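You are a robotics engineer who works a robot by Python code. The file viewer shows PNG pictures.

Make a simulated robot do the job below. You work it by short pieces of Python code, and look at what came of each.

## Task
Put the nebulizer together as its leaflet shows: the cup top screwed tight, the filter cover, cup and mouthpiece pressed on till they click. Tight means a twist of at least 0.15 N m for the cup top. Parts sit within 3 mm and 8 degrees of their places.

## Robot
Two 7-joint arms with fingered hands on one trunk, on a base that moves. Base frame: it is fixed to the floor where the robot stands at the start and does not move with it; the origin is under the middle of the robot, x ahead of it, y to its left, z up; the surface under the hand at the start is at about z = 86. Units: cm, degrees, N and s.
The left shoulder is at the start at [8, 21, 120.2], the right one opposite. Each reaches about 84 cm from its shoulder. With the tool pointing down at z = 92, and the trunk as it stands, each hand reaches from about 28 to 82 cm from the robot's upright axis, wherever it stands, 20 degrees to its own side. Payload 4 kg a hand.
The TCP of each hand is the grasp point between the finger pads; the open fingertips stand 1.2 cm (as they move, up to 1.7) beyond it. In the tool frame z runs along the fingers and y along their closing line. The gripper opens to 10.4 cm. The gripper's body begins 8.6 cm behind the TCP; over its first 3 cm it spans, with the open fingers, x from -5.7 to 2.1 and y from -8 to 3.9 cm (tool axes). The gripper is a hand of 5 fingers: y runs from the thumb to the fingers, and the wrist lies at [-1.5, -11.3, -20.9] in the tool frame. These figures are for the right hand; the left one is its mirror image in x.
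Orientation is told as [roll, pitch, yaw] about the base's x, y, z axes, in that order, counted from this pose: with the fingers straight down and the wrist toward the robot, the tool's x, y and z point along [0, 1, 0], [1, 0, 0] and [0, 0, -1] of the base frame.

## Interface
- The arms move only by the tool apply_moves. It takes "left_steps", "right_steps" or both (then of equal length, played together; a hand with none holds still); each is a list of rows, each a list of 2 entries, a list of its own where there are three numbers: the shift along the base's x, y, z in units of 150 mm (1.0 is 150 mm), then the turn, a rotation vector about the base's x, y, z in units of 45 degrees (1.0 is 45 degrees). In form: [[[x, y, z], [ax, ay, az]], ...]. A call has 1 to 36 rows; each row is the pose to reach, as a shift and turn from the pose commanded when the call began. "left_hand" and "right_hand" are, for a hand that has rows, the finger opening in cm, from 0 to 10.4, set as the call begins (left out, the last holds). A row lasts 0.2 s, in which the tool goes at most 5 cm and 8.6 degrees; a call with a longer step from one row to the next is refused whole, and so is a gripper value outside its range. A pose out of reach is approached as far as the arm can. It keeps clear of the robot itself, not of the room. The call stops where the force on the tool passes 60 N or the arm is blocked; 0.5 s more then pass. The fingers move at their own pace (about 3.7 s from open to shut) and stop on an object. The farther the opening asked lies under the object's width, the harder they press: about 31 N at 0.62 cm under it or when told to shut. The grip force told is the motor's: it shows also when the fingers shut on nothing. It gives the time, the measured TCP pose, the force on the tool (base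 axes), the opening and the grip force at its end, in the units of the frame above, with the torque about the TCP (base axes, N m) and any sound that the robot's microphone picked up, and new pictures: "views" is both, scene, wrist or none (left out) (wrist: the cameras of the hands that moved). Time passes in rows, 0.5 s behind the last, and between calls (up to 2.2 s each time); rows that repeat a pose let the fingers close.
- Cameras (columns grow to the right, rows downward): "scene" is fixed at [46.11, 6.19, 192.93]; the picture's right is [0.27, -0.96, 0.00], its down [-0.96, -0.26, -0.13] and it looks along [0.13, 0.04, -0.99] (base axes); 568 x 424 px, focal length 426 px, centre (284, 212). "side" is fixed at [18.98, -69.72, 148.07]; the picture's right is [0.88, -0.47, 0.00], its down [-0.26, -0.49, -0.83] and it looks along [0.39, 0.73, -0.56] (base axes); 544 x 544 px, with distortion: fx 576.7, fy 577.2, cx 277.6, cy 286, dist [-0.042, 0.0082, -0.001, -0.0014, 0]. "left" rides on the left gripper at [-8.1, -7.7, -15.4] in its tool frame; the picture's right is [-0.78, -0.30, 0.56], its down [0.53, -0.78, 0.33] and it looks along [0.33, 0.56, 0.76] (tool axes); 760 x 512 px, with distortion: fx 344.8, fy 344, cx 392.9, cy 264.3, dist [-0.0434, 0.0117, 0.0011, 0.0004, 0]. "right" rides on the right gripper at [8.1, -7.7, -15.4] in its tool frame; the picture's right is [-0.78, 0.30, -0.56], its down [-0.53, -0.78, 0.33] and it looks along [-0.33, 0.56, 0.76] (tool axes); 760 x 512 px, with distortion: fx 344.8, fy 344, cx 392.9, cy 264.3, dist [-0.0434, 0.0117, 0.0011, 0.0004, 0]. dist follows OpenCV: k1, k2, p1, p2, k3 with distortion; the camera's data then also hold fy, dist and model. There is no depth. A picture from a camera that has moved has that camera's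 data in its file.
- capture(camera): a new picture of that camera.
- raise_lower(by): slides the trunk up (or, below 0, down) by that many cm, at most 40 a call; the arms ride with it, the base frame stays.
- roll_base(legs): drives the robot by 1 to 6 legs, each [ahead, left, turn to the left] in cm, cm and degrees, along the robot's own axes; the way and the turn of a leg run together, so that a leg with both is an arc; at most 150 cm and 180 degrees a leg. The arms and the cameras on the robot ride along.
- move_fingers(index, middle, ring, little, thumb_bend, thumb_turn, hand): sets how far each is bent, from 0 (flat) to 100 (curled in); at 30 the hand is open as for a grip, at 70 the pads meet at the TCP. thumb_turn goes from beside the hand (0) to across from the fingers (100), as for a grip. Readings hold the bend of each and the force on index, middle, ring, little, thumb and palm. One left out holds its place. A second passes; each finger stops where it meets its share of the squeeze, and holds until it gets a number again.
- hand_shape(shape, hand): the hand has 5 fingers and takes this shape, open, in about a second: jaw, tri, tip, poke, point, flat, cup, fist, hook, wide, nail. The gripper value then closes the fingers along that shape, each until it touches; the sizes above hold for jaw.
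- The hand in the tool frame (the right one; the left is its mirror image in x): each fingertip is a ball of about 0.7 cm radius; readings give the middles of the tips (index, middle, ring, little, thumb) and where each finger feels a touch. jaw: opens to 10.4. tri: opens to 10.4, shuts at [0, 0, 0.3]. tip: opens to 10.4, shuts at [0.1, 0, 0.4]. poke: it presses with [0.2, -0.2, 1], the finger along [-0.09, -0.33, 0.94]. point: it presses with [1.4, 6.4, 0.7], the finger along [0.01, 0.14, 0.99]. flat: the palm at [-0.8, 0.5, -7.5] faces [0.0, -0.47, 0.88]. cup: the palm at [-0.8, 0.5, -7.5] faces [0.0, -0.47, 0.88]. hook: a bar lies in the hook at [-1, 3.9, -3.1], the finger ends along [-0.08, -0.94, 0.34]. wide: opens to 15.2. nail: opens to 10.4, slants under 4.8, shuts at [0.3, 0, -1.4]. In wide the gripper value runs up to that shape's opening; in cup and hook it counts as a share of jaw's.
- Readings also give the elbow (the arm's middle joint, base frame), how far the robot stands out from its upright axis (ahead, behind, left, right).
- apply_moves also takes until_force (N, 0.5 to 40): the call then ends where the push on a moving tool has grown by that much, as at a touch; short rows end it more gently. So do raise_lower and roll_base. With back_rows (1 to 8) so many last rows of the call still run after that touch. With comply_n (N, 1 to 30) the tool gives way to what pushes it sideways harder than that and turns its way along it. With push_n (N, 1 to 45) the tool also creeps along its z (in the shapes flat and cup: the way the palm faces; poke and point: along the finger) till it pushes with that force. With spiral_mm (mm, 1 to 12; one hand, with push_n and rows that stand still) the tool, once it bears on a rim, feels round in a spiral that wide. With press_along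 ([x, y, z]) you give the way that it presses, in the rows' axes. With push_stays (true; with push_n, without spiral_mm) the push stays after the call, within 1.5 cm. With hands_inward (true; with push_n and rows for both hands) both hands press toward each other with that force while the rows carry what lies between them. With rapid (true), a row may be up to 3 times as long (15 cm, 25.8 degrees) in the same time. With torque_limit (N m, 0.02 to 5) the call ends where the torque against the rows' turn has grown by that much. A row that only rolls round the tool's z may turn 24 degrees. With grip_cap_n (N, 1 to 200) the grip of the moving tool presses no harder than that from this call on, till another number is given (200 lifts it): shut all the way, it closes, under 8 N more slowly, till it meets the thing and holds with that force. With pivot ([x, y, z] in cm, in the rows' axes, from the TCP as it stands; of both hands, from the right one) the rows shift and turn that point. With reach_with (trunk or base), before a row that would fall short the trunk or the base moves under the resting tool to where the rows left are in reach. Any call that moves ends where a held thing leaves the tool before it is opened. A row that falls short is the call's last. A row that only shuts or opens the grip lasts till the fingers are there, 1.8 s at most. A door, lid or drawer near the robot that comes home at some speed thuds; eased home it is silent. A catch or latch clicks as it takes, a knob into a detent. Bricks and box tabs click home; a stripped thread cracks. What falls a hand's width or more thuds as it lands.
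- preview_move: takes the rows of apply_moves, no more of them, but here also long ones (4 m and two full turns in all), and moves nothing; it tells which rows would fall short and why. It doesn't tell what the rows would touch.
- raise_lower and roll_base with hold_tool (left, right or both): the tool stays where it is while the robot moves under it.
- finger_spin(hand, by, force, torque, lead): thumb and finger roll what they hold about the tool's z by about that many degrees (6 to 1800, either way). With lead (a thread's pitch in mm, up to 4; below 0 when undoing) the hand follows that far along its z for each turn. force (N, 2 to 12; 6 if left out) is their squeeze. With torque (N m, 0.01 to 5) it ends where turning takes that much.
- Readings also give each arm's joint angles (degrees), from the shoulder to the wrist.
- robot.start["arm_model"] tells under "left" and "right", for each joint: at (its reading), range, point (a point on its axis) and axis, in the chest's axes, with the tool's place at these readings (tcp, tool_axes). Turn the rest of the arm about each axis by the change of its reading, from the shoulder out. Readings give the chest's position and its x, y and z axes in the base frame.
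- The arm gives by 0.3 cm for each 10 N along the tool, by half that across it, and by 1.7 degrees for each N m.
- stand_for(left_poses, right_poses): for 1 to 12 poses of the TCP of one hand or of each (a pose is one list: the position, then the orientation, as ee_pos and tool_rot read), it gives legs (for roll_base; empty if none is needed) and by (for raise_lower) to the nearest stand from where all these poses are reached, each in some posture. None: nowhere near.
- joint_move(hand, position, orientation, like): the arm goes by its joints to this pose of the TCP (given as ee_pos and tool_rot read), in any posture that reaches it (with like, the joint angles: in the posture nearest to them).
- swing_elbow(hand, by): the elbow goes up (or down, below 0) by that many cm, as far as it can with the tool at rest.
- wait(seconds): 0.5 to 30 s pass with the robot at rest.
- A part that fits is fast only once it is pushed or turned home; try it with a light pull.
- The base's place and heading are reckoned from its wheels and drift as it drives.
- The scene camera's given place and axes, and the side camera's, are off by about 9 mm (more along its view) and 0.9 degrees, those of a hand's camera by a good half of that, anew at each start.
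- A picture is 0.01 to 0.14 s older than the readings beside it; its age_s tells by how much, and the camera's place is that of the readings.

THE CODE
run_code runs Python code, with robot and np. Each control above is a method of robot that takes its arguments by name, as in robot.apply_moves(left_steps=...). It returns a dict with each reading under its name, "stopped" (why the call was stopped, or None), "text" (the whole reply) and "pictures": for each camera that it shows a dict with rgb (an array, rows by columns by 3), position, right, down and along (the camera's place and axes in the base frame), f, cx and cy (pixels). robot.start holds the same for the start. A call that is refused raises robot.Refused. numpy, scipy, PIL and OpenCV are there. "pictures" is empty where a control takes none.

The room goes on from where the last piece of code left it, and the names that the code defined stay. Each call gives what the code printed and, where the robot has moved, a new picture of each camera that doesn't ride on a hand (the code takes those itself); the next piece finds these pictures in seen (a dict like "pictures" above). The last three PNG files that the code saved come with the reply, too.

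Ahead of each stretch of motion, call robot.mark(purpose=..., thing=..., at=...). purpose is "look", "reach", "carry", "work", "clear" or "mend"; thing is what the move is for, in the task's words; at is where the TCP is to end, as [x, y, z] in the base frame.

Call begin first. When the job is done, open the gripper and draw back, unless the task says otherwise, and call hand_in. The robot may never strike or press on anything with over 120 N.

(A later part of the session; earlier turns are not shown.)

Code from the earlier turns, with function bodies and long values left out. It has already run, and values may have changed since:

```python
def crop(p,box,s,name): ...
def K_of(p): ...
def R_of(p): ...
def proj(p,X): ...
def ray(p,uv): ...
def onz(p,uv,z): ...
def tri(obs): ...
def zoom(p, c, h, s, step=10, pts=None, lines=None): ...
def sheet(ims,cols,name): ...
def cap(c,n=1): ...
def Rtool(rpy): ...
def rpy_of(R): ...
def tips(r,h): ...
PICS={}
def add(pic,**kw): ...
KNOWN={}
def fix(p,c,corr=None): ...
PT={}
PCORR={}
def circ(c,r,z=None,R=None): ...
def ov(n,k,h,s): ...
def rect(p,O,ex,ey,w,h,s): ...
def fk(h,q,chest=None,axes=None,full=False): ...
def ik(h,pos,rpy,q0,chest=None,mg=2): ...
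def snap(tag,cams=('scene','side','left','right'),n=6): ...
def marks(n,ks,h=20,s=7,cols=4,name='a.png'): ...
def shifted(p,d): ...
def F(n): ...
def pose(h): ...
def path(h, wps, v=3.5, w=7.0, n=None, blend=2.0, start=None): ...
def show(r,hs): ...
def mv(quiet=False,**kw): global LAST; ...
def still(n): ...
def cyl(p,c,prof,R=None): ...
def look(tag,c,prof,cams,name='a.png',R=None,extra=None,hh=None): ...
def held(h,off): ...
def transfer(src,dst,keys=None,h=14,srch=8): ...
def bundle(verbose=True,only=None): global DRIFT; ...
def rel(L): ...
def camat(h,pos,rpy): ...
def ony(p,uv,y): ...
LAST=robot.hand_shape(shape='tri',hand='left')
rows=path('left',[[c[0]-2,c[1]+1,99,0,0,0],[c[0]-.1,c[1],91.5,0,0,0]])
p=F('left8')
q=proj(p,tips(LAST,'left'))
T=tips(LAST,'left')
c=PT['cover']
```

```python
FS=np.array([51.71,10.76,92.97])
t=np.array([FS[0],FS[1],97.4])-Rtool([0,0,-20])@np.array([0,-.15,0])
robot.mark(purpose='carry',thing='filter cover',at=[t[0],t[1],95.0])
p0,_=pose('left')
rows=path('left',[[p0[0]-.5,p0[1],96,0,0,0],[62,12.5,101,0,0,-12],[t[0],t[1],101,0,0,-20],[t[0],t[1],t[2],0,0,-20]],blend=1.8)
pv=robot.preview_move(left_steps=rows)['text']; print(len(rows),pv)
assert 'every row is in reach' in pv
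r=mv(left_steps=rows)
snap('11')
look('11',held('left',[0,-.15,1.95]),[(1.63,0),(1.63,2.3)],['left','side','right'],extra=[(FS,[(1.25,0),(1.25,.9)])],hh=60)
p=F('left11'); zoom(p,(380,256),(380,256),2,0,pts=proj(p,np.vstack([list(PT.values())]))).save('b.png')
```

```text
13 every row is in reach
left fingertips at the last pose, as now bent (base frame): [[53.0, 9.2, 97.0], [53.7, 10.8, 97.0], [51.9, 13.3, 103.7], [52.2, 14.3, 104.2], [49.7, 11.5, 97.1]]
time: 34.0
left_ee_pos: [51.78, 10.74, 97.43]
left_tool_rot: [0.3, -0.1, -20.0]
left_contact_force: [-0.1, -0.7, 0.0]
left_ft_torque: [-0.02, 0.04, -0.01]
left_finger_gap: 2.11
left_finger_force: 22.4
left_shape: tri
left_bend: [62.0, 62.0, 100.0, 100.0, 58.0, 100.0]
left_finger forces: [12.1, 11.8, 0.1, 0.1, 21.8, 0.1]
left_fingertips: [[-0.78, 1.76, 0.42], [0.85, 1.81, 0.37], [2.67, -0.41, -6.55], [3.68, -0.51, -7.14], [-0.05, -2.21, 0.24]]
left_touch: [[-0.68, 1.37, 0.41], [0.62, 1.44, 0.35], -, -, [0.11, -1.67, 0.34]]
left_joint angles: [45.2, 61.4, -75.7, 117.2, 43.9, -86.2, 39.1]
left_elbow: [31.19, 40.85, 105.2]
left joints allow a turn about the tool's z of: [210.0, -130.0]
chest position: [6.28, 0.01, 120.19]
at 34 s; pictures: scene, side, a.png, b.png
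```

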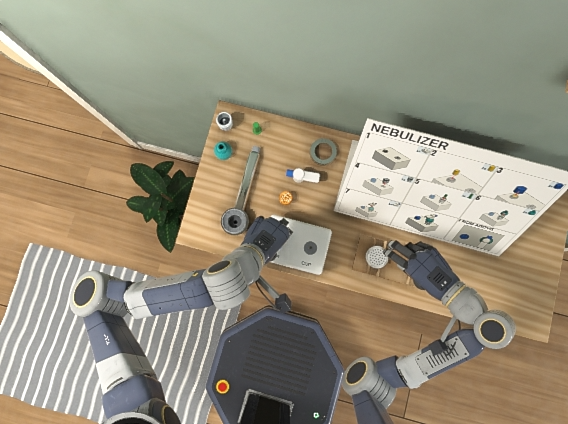

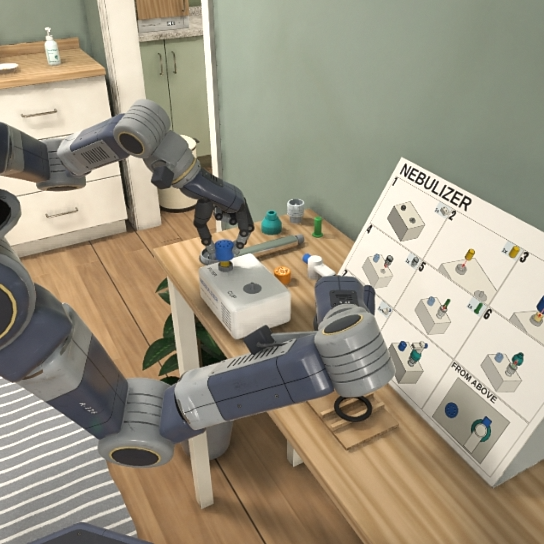

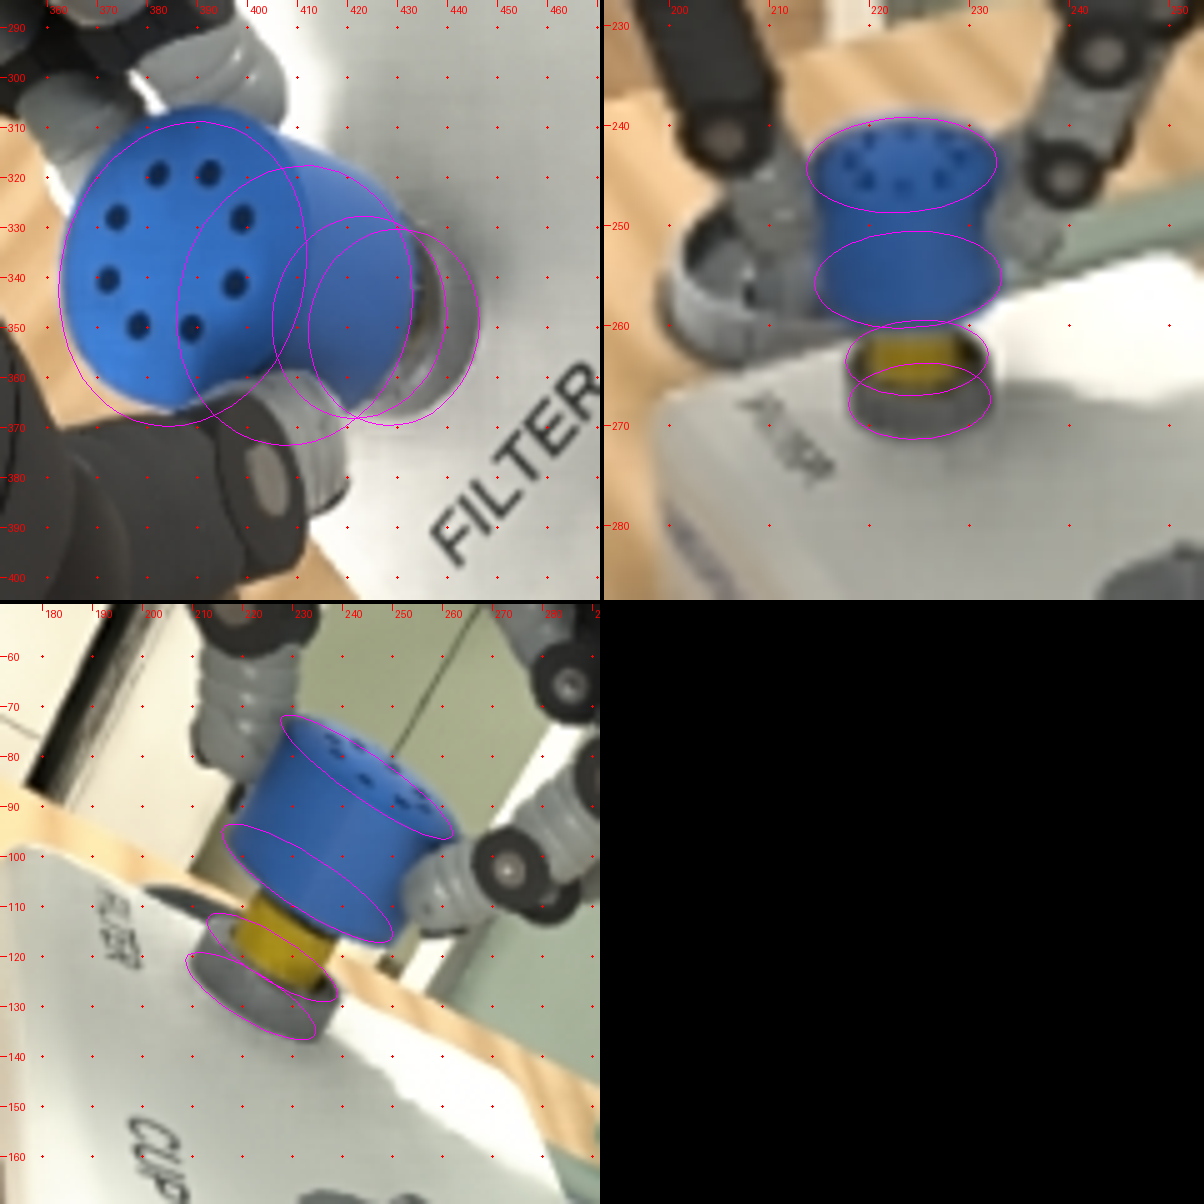

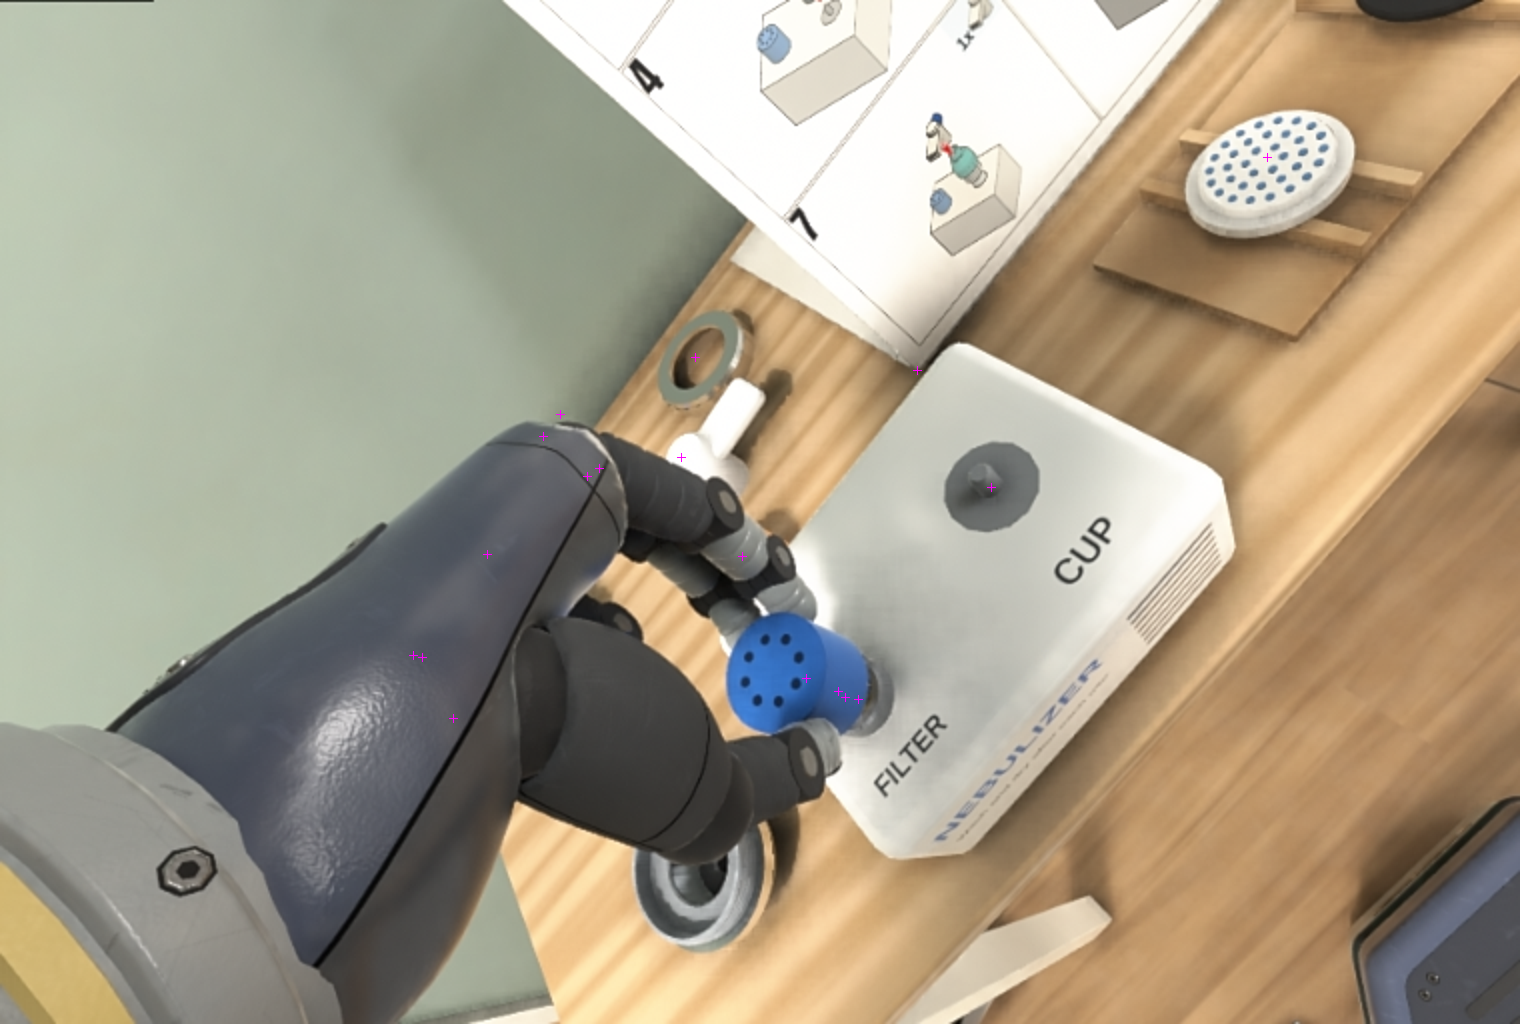

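```python
r=mv(left_steps=rel([[0,0,-z] for z in(.4,.8,1.2,1.5,1.75,2.0,2.2,2.4,2.6)]),until_force=4)
snap('12',('left','side','right'))
look('12',FS,[(1.63,0),(1.63,2.3)],['left','side','right'],hh=50)
```

```text
time: 36.1
left_ee_pos: [51.8, 10.58, 94.89]
left_tool_rot: [0.3, -0.2, -20.0]
left_contact_force: [1.0, -0.2, 2.2]
left_ft_torque: [0.0, 0.02, 0.01]
left_finger_gap: 2.12
left_finger_force: 22.3
left_shape: tri
left_bend: [62.0, 62.0, 100.0, 100.0, 58.0, 100.0]
left_finger forces: [12.6, 12.0, 0.0, 0.0, 21.4, 0.0]
left_fingertips: [[-0.78, 1.76, 0.42], [0.85, 1.81, 0.37], [2.67, -0.41, -6.55], [3.68, -0.51, -7.14], [-0.05, -2.21, 0.24]]
left_touch: [[-0.72, 1.43, 0.46], [0.59, 1.37, 0.43], -, -, [0.13, -1.7, 0.29]]
left_joint angles: [47.3, 58.3, -80.4, 116.6, 39.9, -82.5, 38.6]
left_elbow: [29.77, 41.13, 104.41]
left joints allow a turn about the tool's z of: [210.0, -120.0]
chest position: [6.31, 0.0, 120.27]
heard: snap
at 36 s; pictures: scene, side, a.png
```

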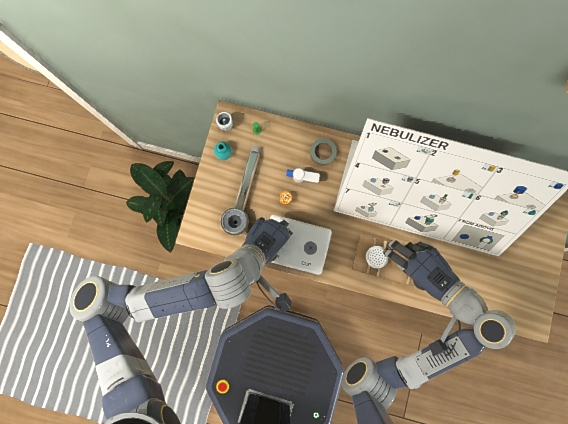

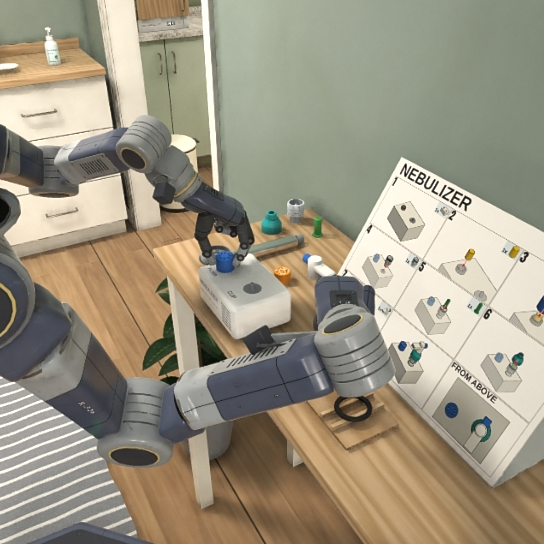

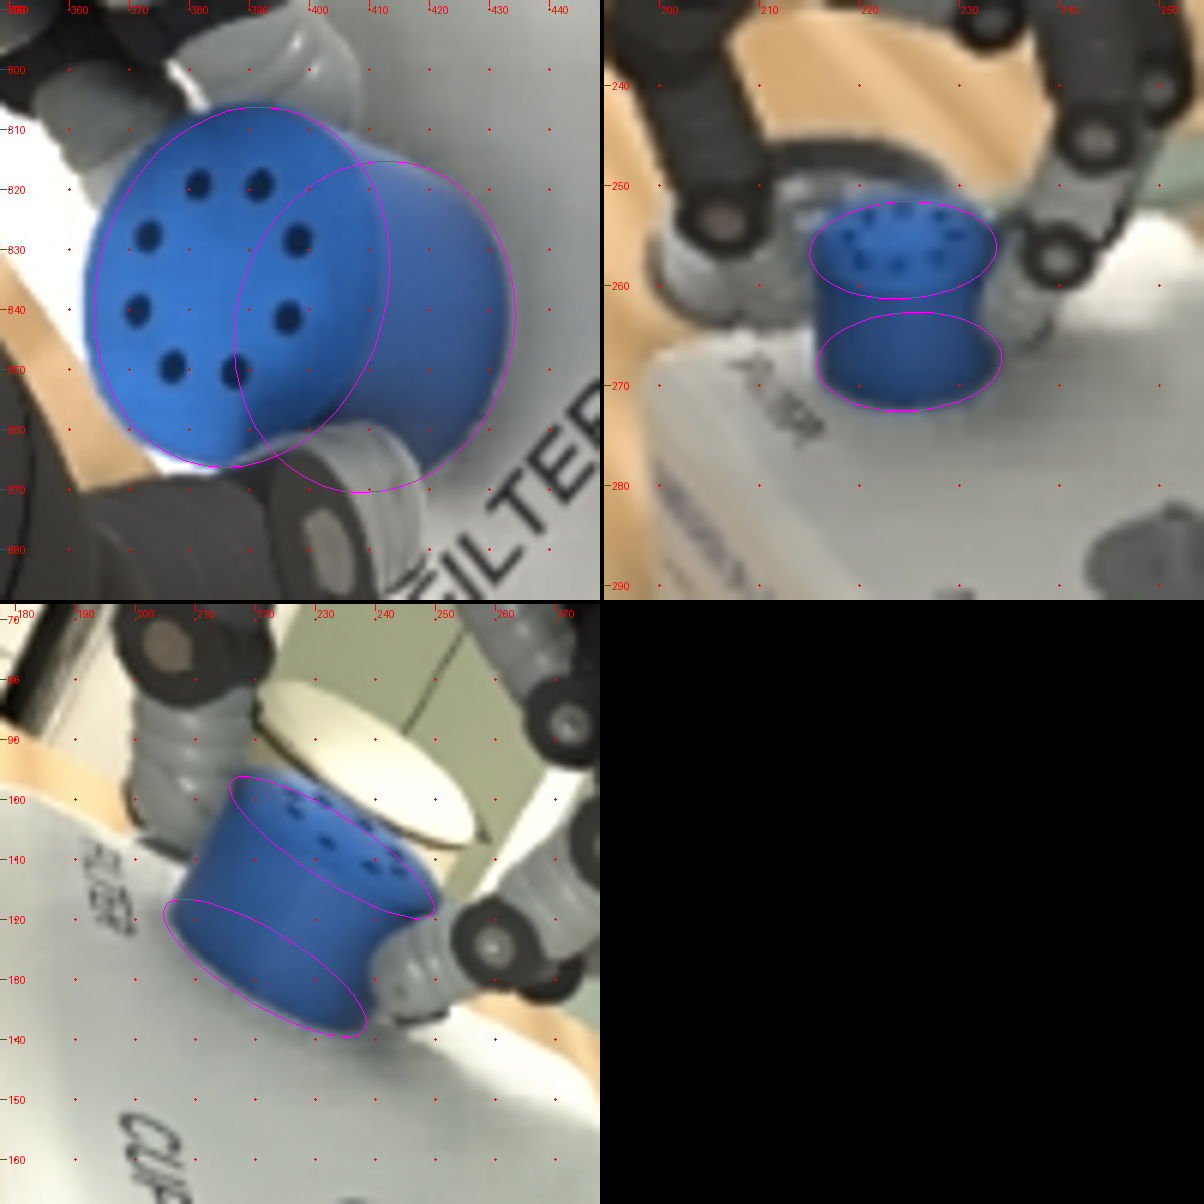

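```python
robot.mark(purpose='work',thing='filter cover',at=list(pose('left')[0]))
r=mv(left_steps=rel([[0,0,z] for z in(-.08,-.14,-.05,.06,.14,.14,.14)]))
```

```text
time: 37.6
left_ee_pos: [51.85, 10.58, 94.85]
left_tool_rot: [0.3, -0.1, -20.0]
left_contact_force: [1.7, 0.5, -1.1]
left_mean force: [1.76, 0.02, 0.1]
left_ft_torque: [-0.02, -0.02, -0.01]
left_finger_gap: 2.13
left_finger_force: 22.0
left_shape: tri
left_bend: [62.0, 62.0, 100.0, 100.0, 58.0, 100.0]
left_finger forces: [12.3, 11.8, 0.0, 0.1, 21.1, 0.0]
left_fingertips: [[-0.82, 1.75, 0.34], [0.85, 1.81, 0.37], [2.67, -0.41, -6.55], [3.68, -0.51, -7.14], [-0.05, -2.21, 0.24]]
left_touch: [[-0.72, 1.42, 0.38], [0.64, 1.37, 0.34], -, -, [0.12, -1.7, 0.38]]
left_joint angles: [47.3, 58.2, -80.3, 116.6, 40.0, -82.6, 38.5]
left_elbow: [29.77, 41.13, 104.41]
left joints allow a turn about the tool's z of: [210.0, -120.0]
chest position: [6.4, 0.12, 120.32]
at 38 s; pictures: scene, side
```

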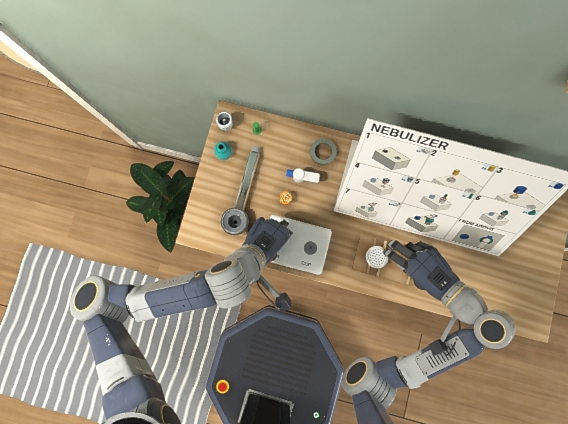

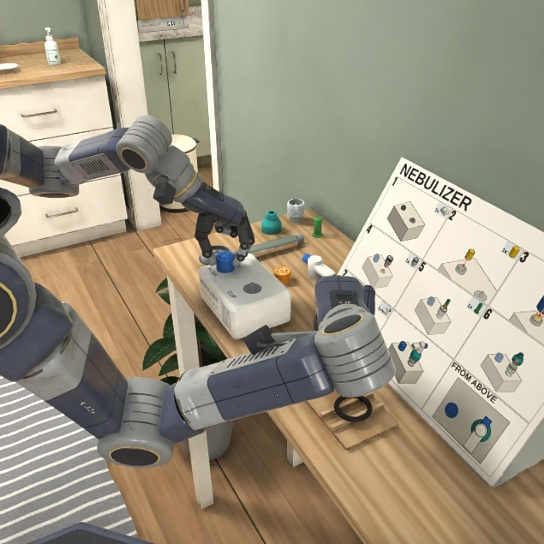

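```python
r=mv(left_steps=rel([[0,0,z] for z in(.06,.12,.12,.12)]))
```

```text
time: 38.5
left_ee_pos: [51.85, 10.59, 94.88]
left_tool_rot: [0.3, -0.1, -20.0]
left_contact_force: [0.7, 0.1, -2.9]
left_mean force: [0.02, 0.26, -3.2]
left_ft_torque: [-0.02, 0.02, 0.02]
left_finger_gap: 2.13
left_finger_force: 22.1
left_shape: tri
left_bend: [62.0, 62.0, 100.0, 100.0, 58.0, 100.0]
left_finger forces: [12.0, 11.2, 0.0, 0.1, 21.0, 0.1]
left_fingertips: [[-0.82, 1.75, 0.34], [0.85, 1.81, 0.37], [2.67, -0.41, -6.55], [3.68, -0.51, -7.14], [-0.05, -2.21, 0.24]]
left_touch: [[-0.71, 1.36, 0.44], [0.62, 1.36, 0.4], -, -, [0.11, -1.66, 0.33]]
left_joint angles: [47.2, 58.3, -80.3, 116.5, 40.0, -82.6, 38.5]
left_elbow: [29.77, 41.13, 104.41]
left joints allow a turn about the tool's z of: [210.0, -120.0]
chest position: [6.38, 0.12, 120.32]
at 39 s; pictures: scene, side
```

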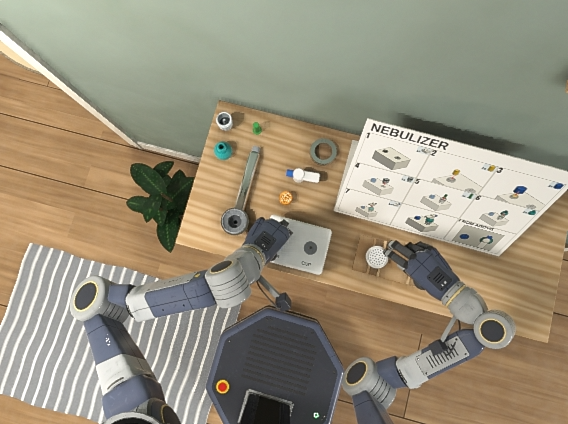

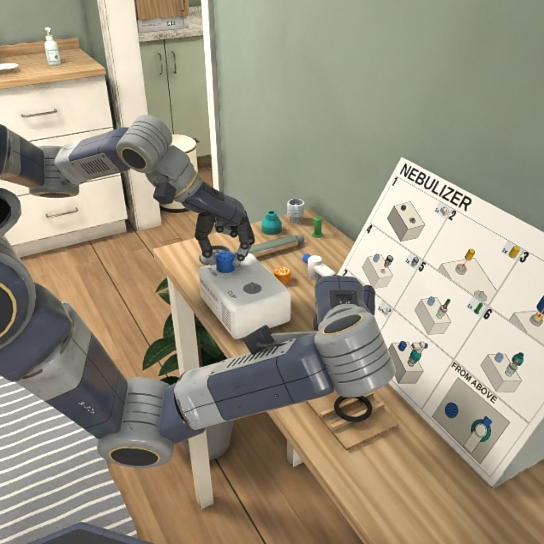

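```python
rd={'left0':([39.68,30.45,111.77],[-.1,.1,0]),'left1':([45.66,30.36,111.83],[-.1,.2,0]),'left8':([77.06,14.75,91.47],[-.1,.1,0]),'left9':([77.27,15.06,87.92],[0,.2,0]),'left10':([77.28,15.07,87.95],[-.1,.1,0]),'left11':([51.78,10.74,97.43],[.3,-.1,-20]),'left12':([51.8,10.58,94.89],[.3,-.2,-20])}
A=[]
for n,(p,o) in rd.items():
    q=PICS[n][1]; R=Rtool(o); A.append(np.r_[R.T@(q['position']-p),(R_of(q)@R).ravel()]); print(n,np.round(A[-1][:3],2),np.round(A[-1][3:]*100,1))
A=np.array(A); CAMT=A[:,:3].mean(0); u,s_,vt=np.linalg.svd(A[:,3:].mean(0).reshape(3,3)); CAMR=u@vt; print(CAMT)
def tcp_of(q):
    R=R_of(q).T@CAMR; return q['position']-R@CAMT, rpy_of(R)
for n in rd: print(n,*tcp_of(PICS[n][1]))
for n,uv in(('left9',(384.5,331.2)),('left10',(384.7,334.6)),('left11',(384.8,334.6))):
    p,o=tcp_of(PICS[n][1]); X=onz(fix(PICS[n][1],'left'),uv,p[2]+0.53); print(n,Rtool(o).T@(X-p),X)
```

```text
left0 [ -8.42  -7.64 -15.49] [-77.6 -29.6  55.8  53.5 -77.6  33.3  33.4  55.7  76.1]
left1 [ -8.24  -7.62 -15.58] [-77.6 -29.5  55.7  53.4 -77.7  33.2  33.5  55.6  76.1]
left8 [ -8.27  -7.61 -15.53] [-77.6 -29.7  55.6  53.5 -77.7  33.2  33.4  55.5  76.2]
left9 [ -8.28  -7.75 -15.57] [-77.6 -29.6  55.6  53.5 -77.7  33.2  33.4  55.6  76.2]
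left10 [ -8.32  -7.75 -15.58] [-77.6 -29.7  55.7  53.5 -77.7  33.1  33.5  55.5  76.2]
left11 [ -8.32  -7.47 -15.43] [-77.6 -29.6  55.7  53.4 -77.8  33.1  33.5  55.4  76.2]
left12 [ -8.12  -7.63 -15.6 ] [-77.6 -29.5  55.7  53.4 -77.8  33.1  33.6  55.4  76.2]
[ -8.28  -7.64 -15.54]
left0 [ 39.71  30.31 111.73] [-0.09  0.02 -0.04]
left1 [ 45.69  30.41 111.88] [-0.09  0.15  0.03]
left8 [77.1  14.74 91.45] [-0.14  0.11 -0.06]
left9 [77.16 15.04 87.95] [-0.05  0.19 -0.04]
left10 [77.16 15.04 87.99] [-0.07  0.15 -0.02]
left11 [51.91 10.66 97.31] [  0.31  -0.05 -19.95]
left12 [51.85 10.75 94.95] [  0.33  -0.17 -19.92]
left9 [-0.04  0.09 -0.53] [77.26 15.   88.48]
left10 [ 0.01 -0.09 -0.53] [77.07 15.05 88.52]
left11 [ 0.   -0.09 -0.53] [51.82 10.69 97.84]
at 39 s; pictures: none, as the robot has not moved
```

```python
def pose(h):
    if h=='left': return tcp_of(robot.capture(camera='left')['pictures']['left'])
    return np.array(LAST[h+'_ee_pos'],float),np.array(LAST[h+'_tool_rot'],float)
c=PT['cuprim']; p0,o0=pose('left')
robot.mark(purpose='clear',thing='filter cover',at=list(p0))
r=mv(quiet=True,left_steps=rel([[0,0,-.1]]*3),left_hand=5.3)
print(r['left_finger_gap'])
robot.mark(purpose='reach',thing='cup',at=[c[0],c[1],89.4])
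rows=path('left',[[p0[0],p0[1],100.5,0,0,-20],[c[0]-2,c[1]-1,98.5,0,0,15],[c[0]-.2,c[1],93,0,0,15]],blend=1.6)
pv=robot.preview_move(left_steps=rows)['text']; print(len(rows),pv)
assert 'every row is in reach' in pv and r['left_finger_gap']>3.8
r=mv(left_steps=rows)
snap('13')
CUP=[(1.3,0),(1.95,1.5),(1.95,3.7),(1.8,4.55)]
look('13',[c[0],c[1],86],CUP,['left','side','right'],hh=60)
p=F('left13'); zoom(p,(380,256),(380,256),2,0,pts=proj(p,np.vstack([list(PT.values())]))).save('b.png')
print(pose('left'))
```

```text
4.83
15 every row is in reach
left fingertips at the last pose, as now bent (base frame): [[81.4, 32.0, 92.7], [80.9, 33.7, 92.7], [76.7, 34.3, 99.2], [76.3, 35.4, 99.8], [74.7, 31.1, 92.8]]
time: 43.0
left_ee_pos: [77.79, 31.9, 93.04]
left_tool_rot: [0.2, 0.0, 15.0]
left_contact_force: [-0.3, -0.2, 0.4]
left_ft_torque: [-0.04, 0.01, 0.01]
left_finger_gap: 5.25
left_finger_force: 0.0
left_shape: tri
left_bend: [50.0, 49.0, 95.0, 97.0, 49.0, 100.0]
left_finger forces: [0.0, 0.0, 0.1, 0.0, 0.0, 0.0]
left_fingertips: [[-1.02, 3.34, 0.38], [0.93, 3.35, 0.38], [2.49, -0.63, -5.5], [3.57, -0.91, -6.22], [-0.07, -3.47, 0.3]]
left_joint angles: [31.2, 72.0, -63.5, 47.1, 41.9, -62.3, 28.2]
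left_elbow: [37.04, 37.12, 110.02]
left joints allow a turn about the tool's z of: [50.0, -60.0]
chest position: [6.43, 0.04, 120.2]
(array([77.92, 32.03, 93.01]), array([ 0.15, -0.16, 14.93]))
at 43 s; pictures: scene, side, a.png, b.png
```

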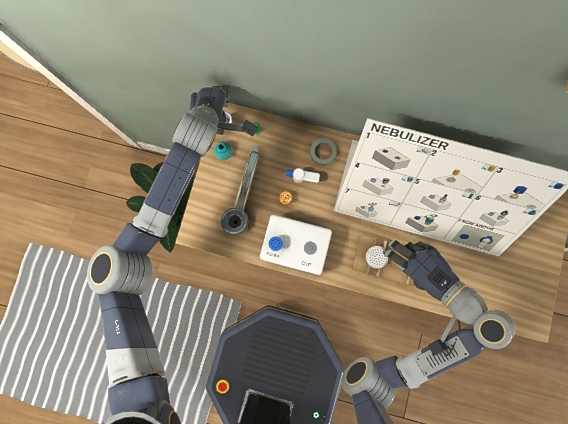

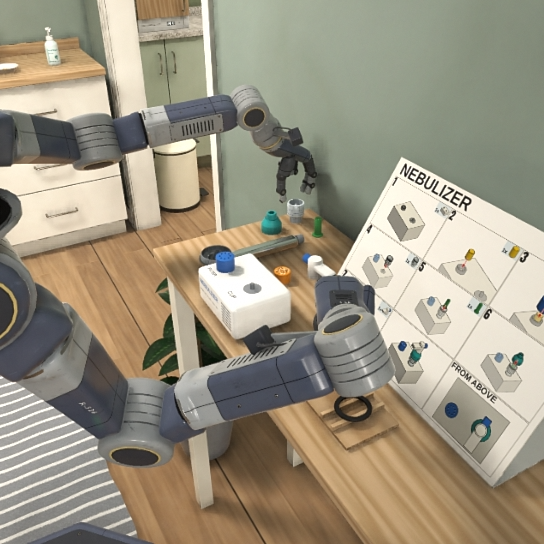

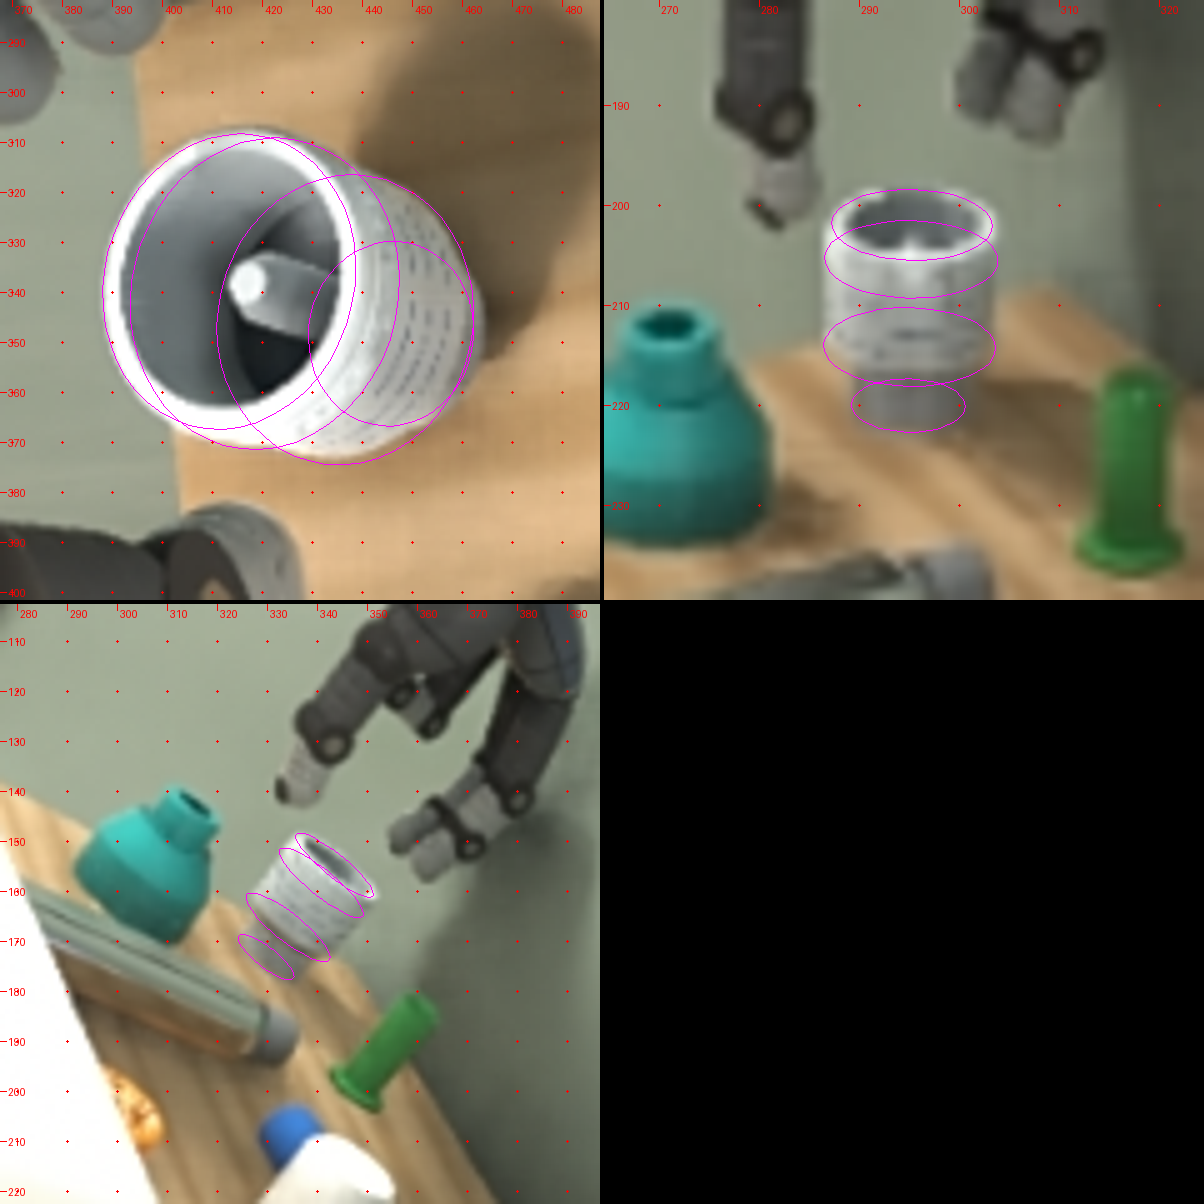

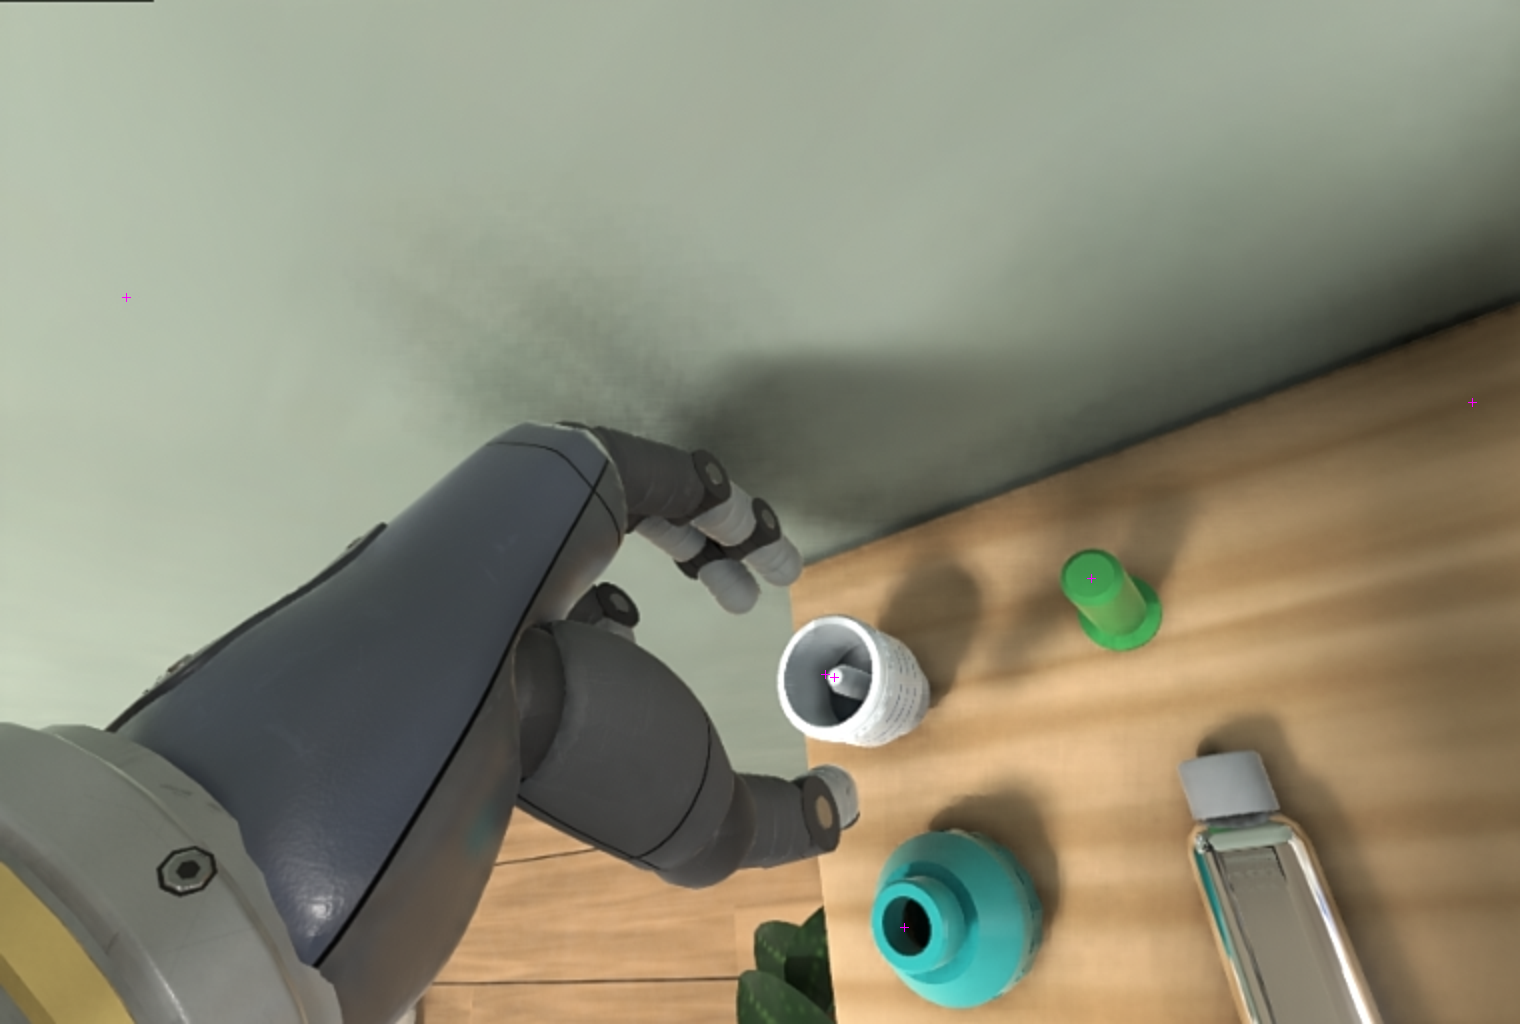

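```python
r=mv(left_steps=path('left',[[78.3,32.04,91.8,0,0,15],[78.32,32.04,89.3,0,0,15]],v=0.8,blend=.3),until_force=4)
snap('14',('left','side','right'))
look('14',[78.27,32.03,86],CUP,['left','side','right'],hh=60); print(pose('left'))
marks('left13',['teal','green'],50,6,2,'b.png')
```

```text
time: 45.2
left_ee_pos: [78.54, 32.04, 89.39]
left_tool_rot: [-0.1, 0.2, 14.9]
left_contact_force: [0.4, 0.8, 1.0]
left_ft_torque: [0.0, 0.01, 0.01]
left_finger_gap: 5.25
left_finger_force: 0.1
left_shape: tri
left_bend: [50.0, 49.0, 95.0, 97.0, 49.0, 100.0]
left_finger forces: [0.1, 0.0, 0.1, 0.1, 0.0, 0.0]
left_fingertips: [[-1.02, 3.34, 0.38], [0.93, 3.35, 0.38], [2.49, -0.63, -5.5], [3.57, -0.91, -6.22], [-0.07, -3.47, 0.3]]
left_joint angles: [29.7, 69.9, -65.0, 42.2, 42.5, -56.9, 27.5]
left_elbow: [37.22, 36.35, 109.44]
left joints allow a turn about the tool's z of: [50.0, -50.0]
chest position: [6.43, 0.04, 120.22]
(array([78.37, 32.05, 89.41]), array([-0.27,  0.2 , 14.91]))
at 45 s; pictures: scene, side, a.png, b.png
```

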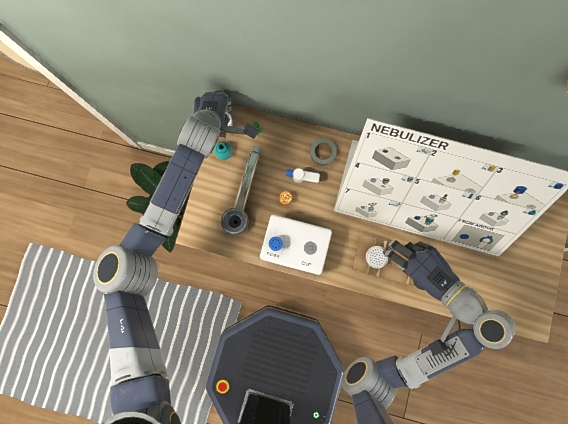

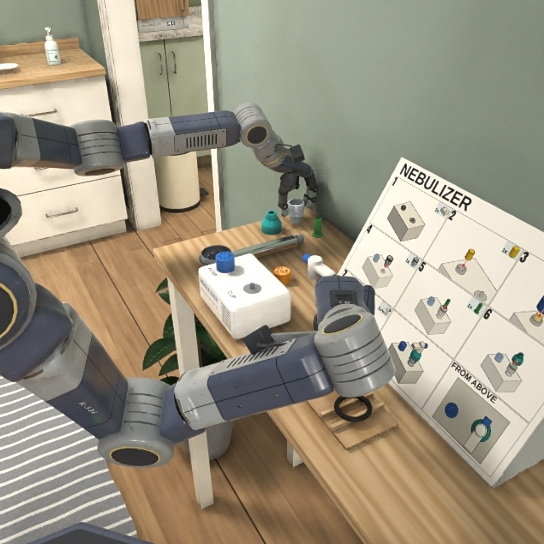

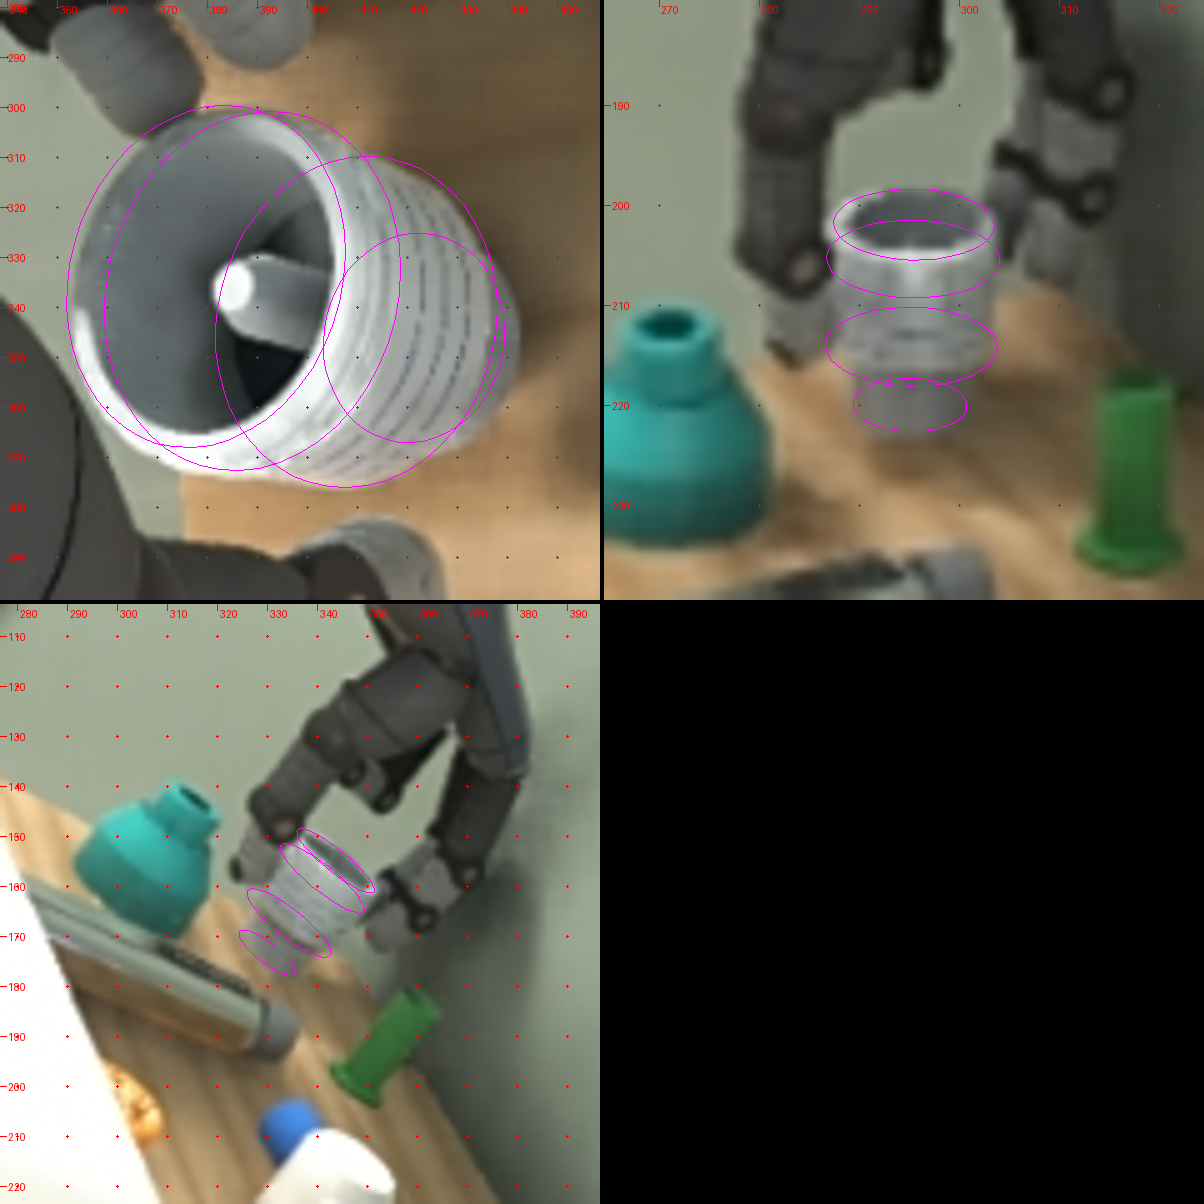

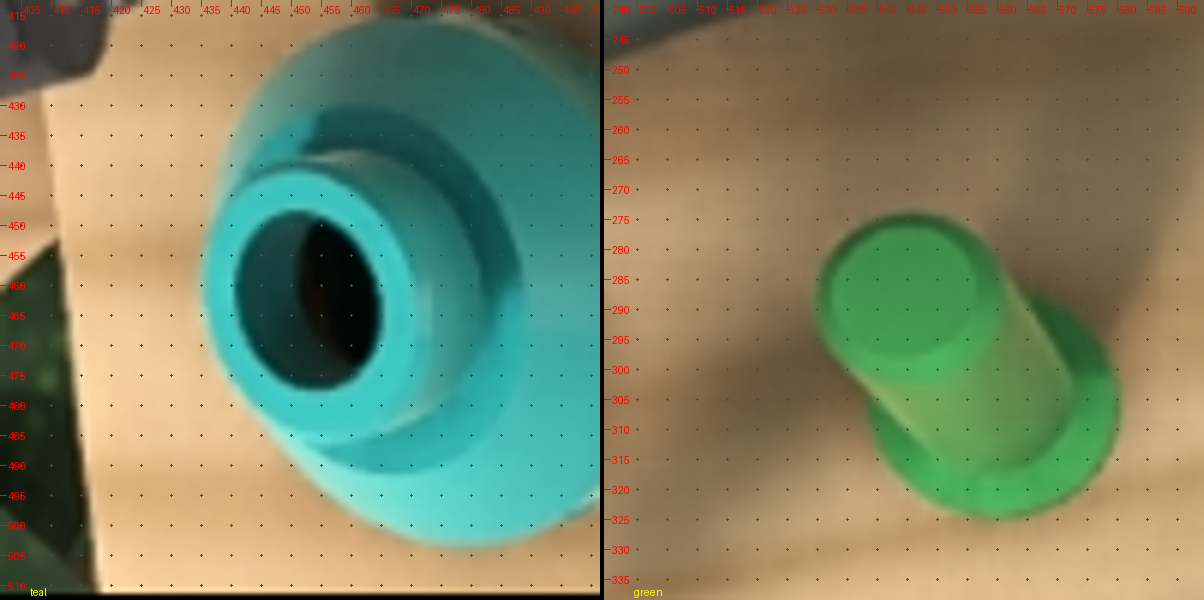

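```python
add('left13',cuprim=(413.7,337),noz=(417,338.3),teal=(452.8,462.4),green=(544.4,286.8,.7))
r=mv(left_steps=still(3),left_hand=0,grip_cap_n=7)
snap('15',('left','side','right'))
look('15',[78.27,32.03,86],CUP,['left','side','right'],hh=60); print(pose('left'))
```

```text
time: 47.0
left_ee_pos: [78.36, 31.97, 89.43]
left_tool_rot: [-0.1, 0.2, 14.9]
left_contact_force: [-0.8, 0.4, 0.0]
left_mean force: [0.05, 0.08, 0.04]
left_ft_torque: [-0.02, 0.03, 0.0]
left_finger_gap: 3.16
left_finger_force: 7.0
left_shape: tri
left_bend: [60.0, 60.0, 100.0, 100.0, 55.0, 100.0]
left_finger forces: [3.6, 3.3, 0.0, 0.1, 6.6, 0.0]
left_fingertips: [[-1.0, 2.06, 0.42], [0.82, 1.98, 0.42], [2.49, -0.7, -6.23], [3.6, -0.85, -6.8], [-0.03, -2.53, 0.31]]
left_touch: [[-0.71, 1.6, 0.34], [0.6, 1.53, 0.44], -, -, [-0.01, -2.03, 0.26]]
left_joint angles: [29.8, 69.8, -65.0, 42.5, 42.4, -57.0, 27.6]
left_elbow: [37.12, 36.8, 109.16]
left joints allow a turn about the tool's z of: [50.0, -50.0]
chest position: [6.43, 0.04, 120.22]
(array([78.34, 32.01, 89.33]), array([-0.31,  0.17, 14.77]))
at 47 s; pictures: scene, side, a.png
```

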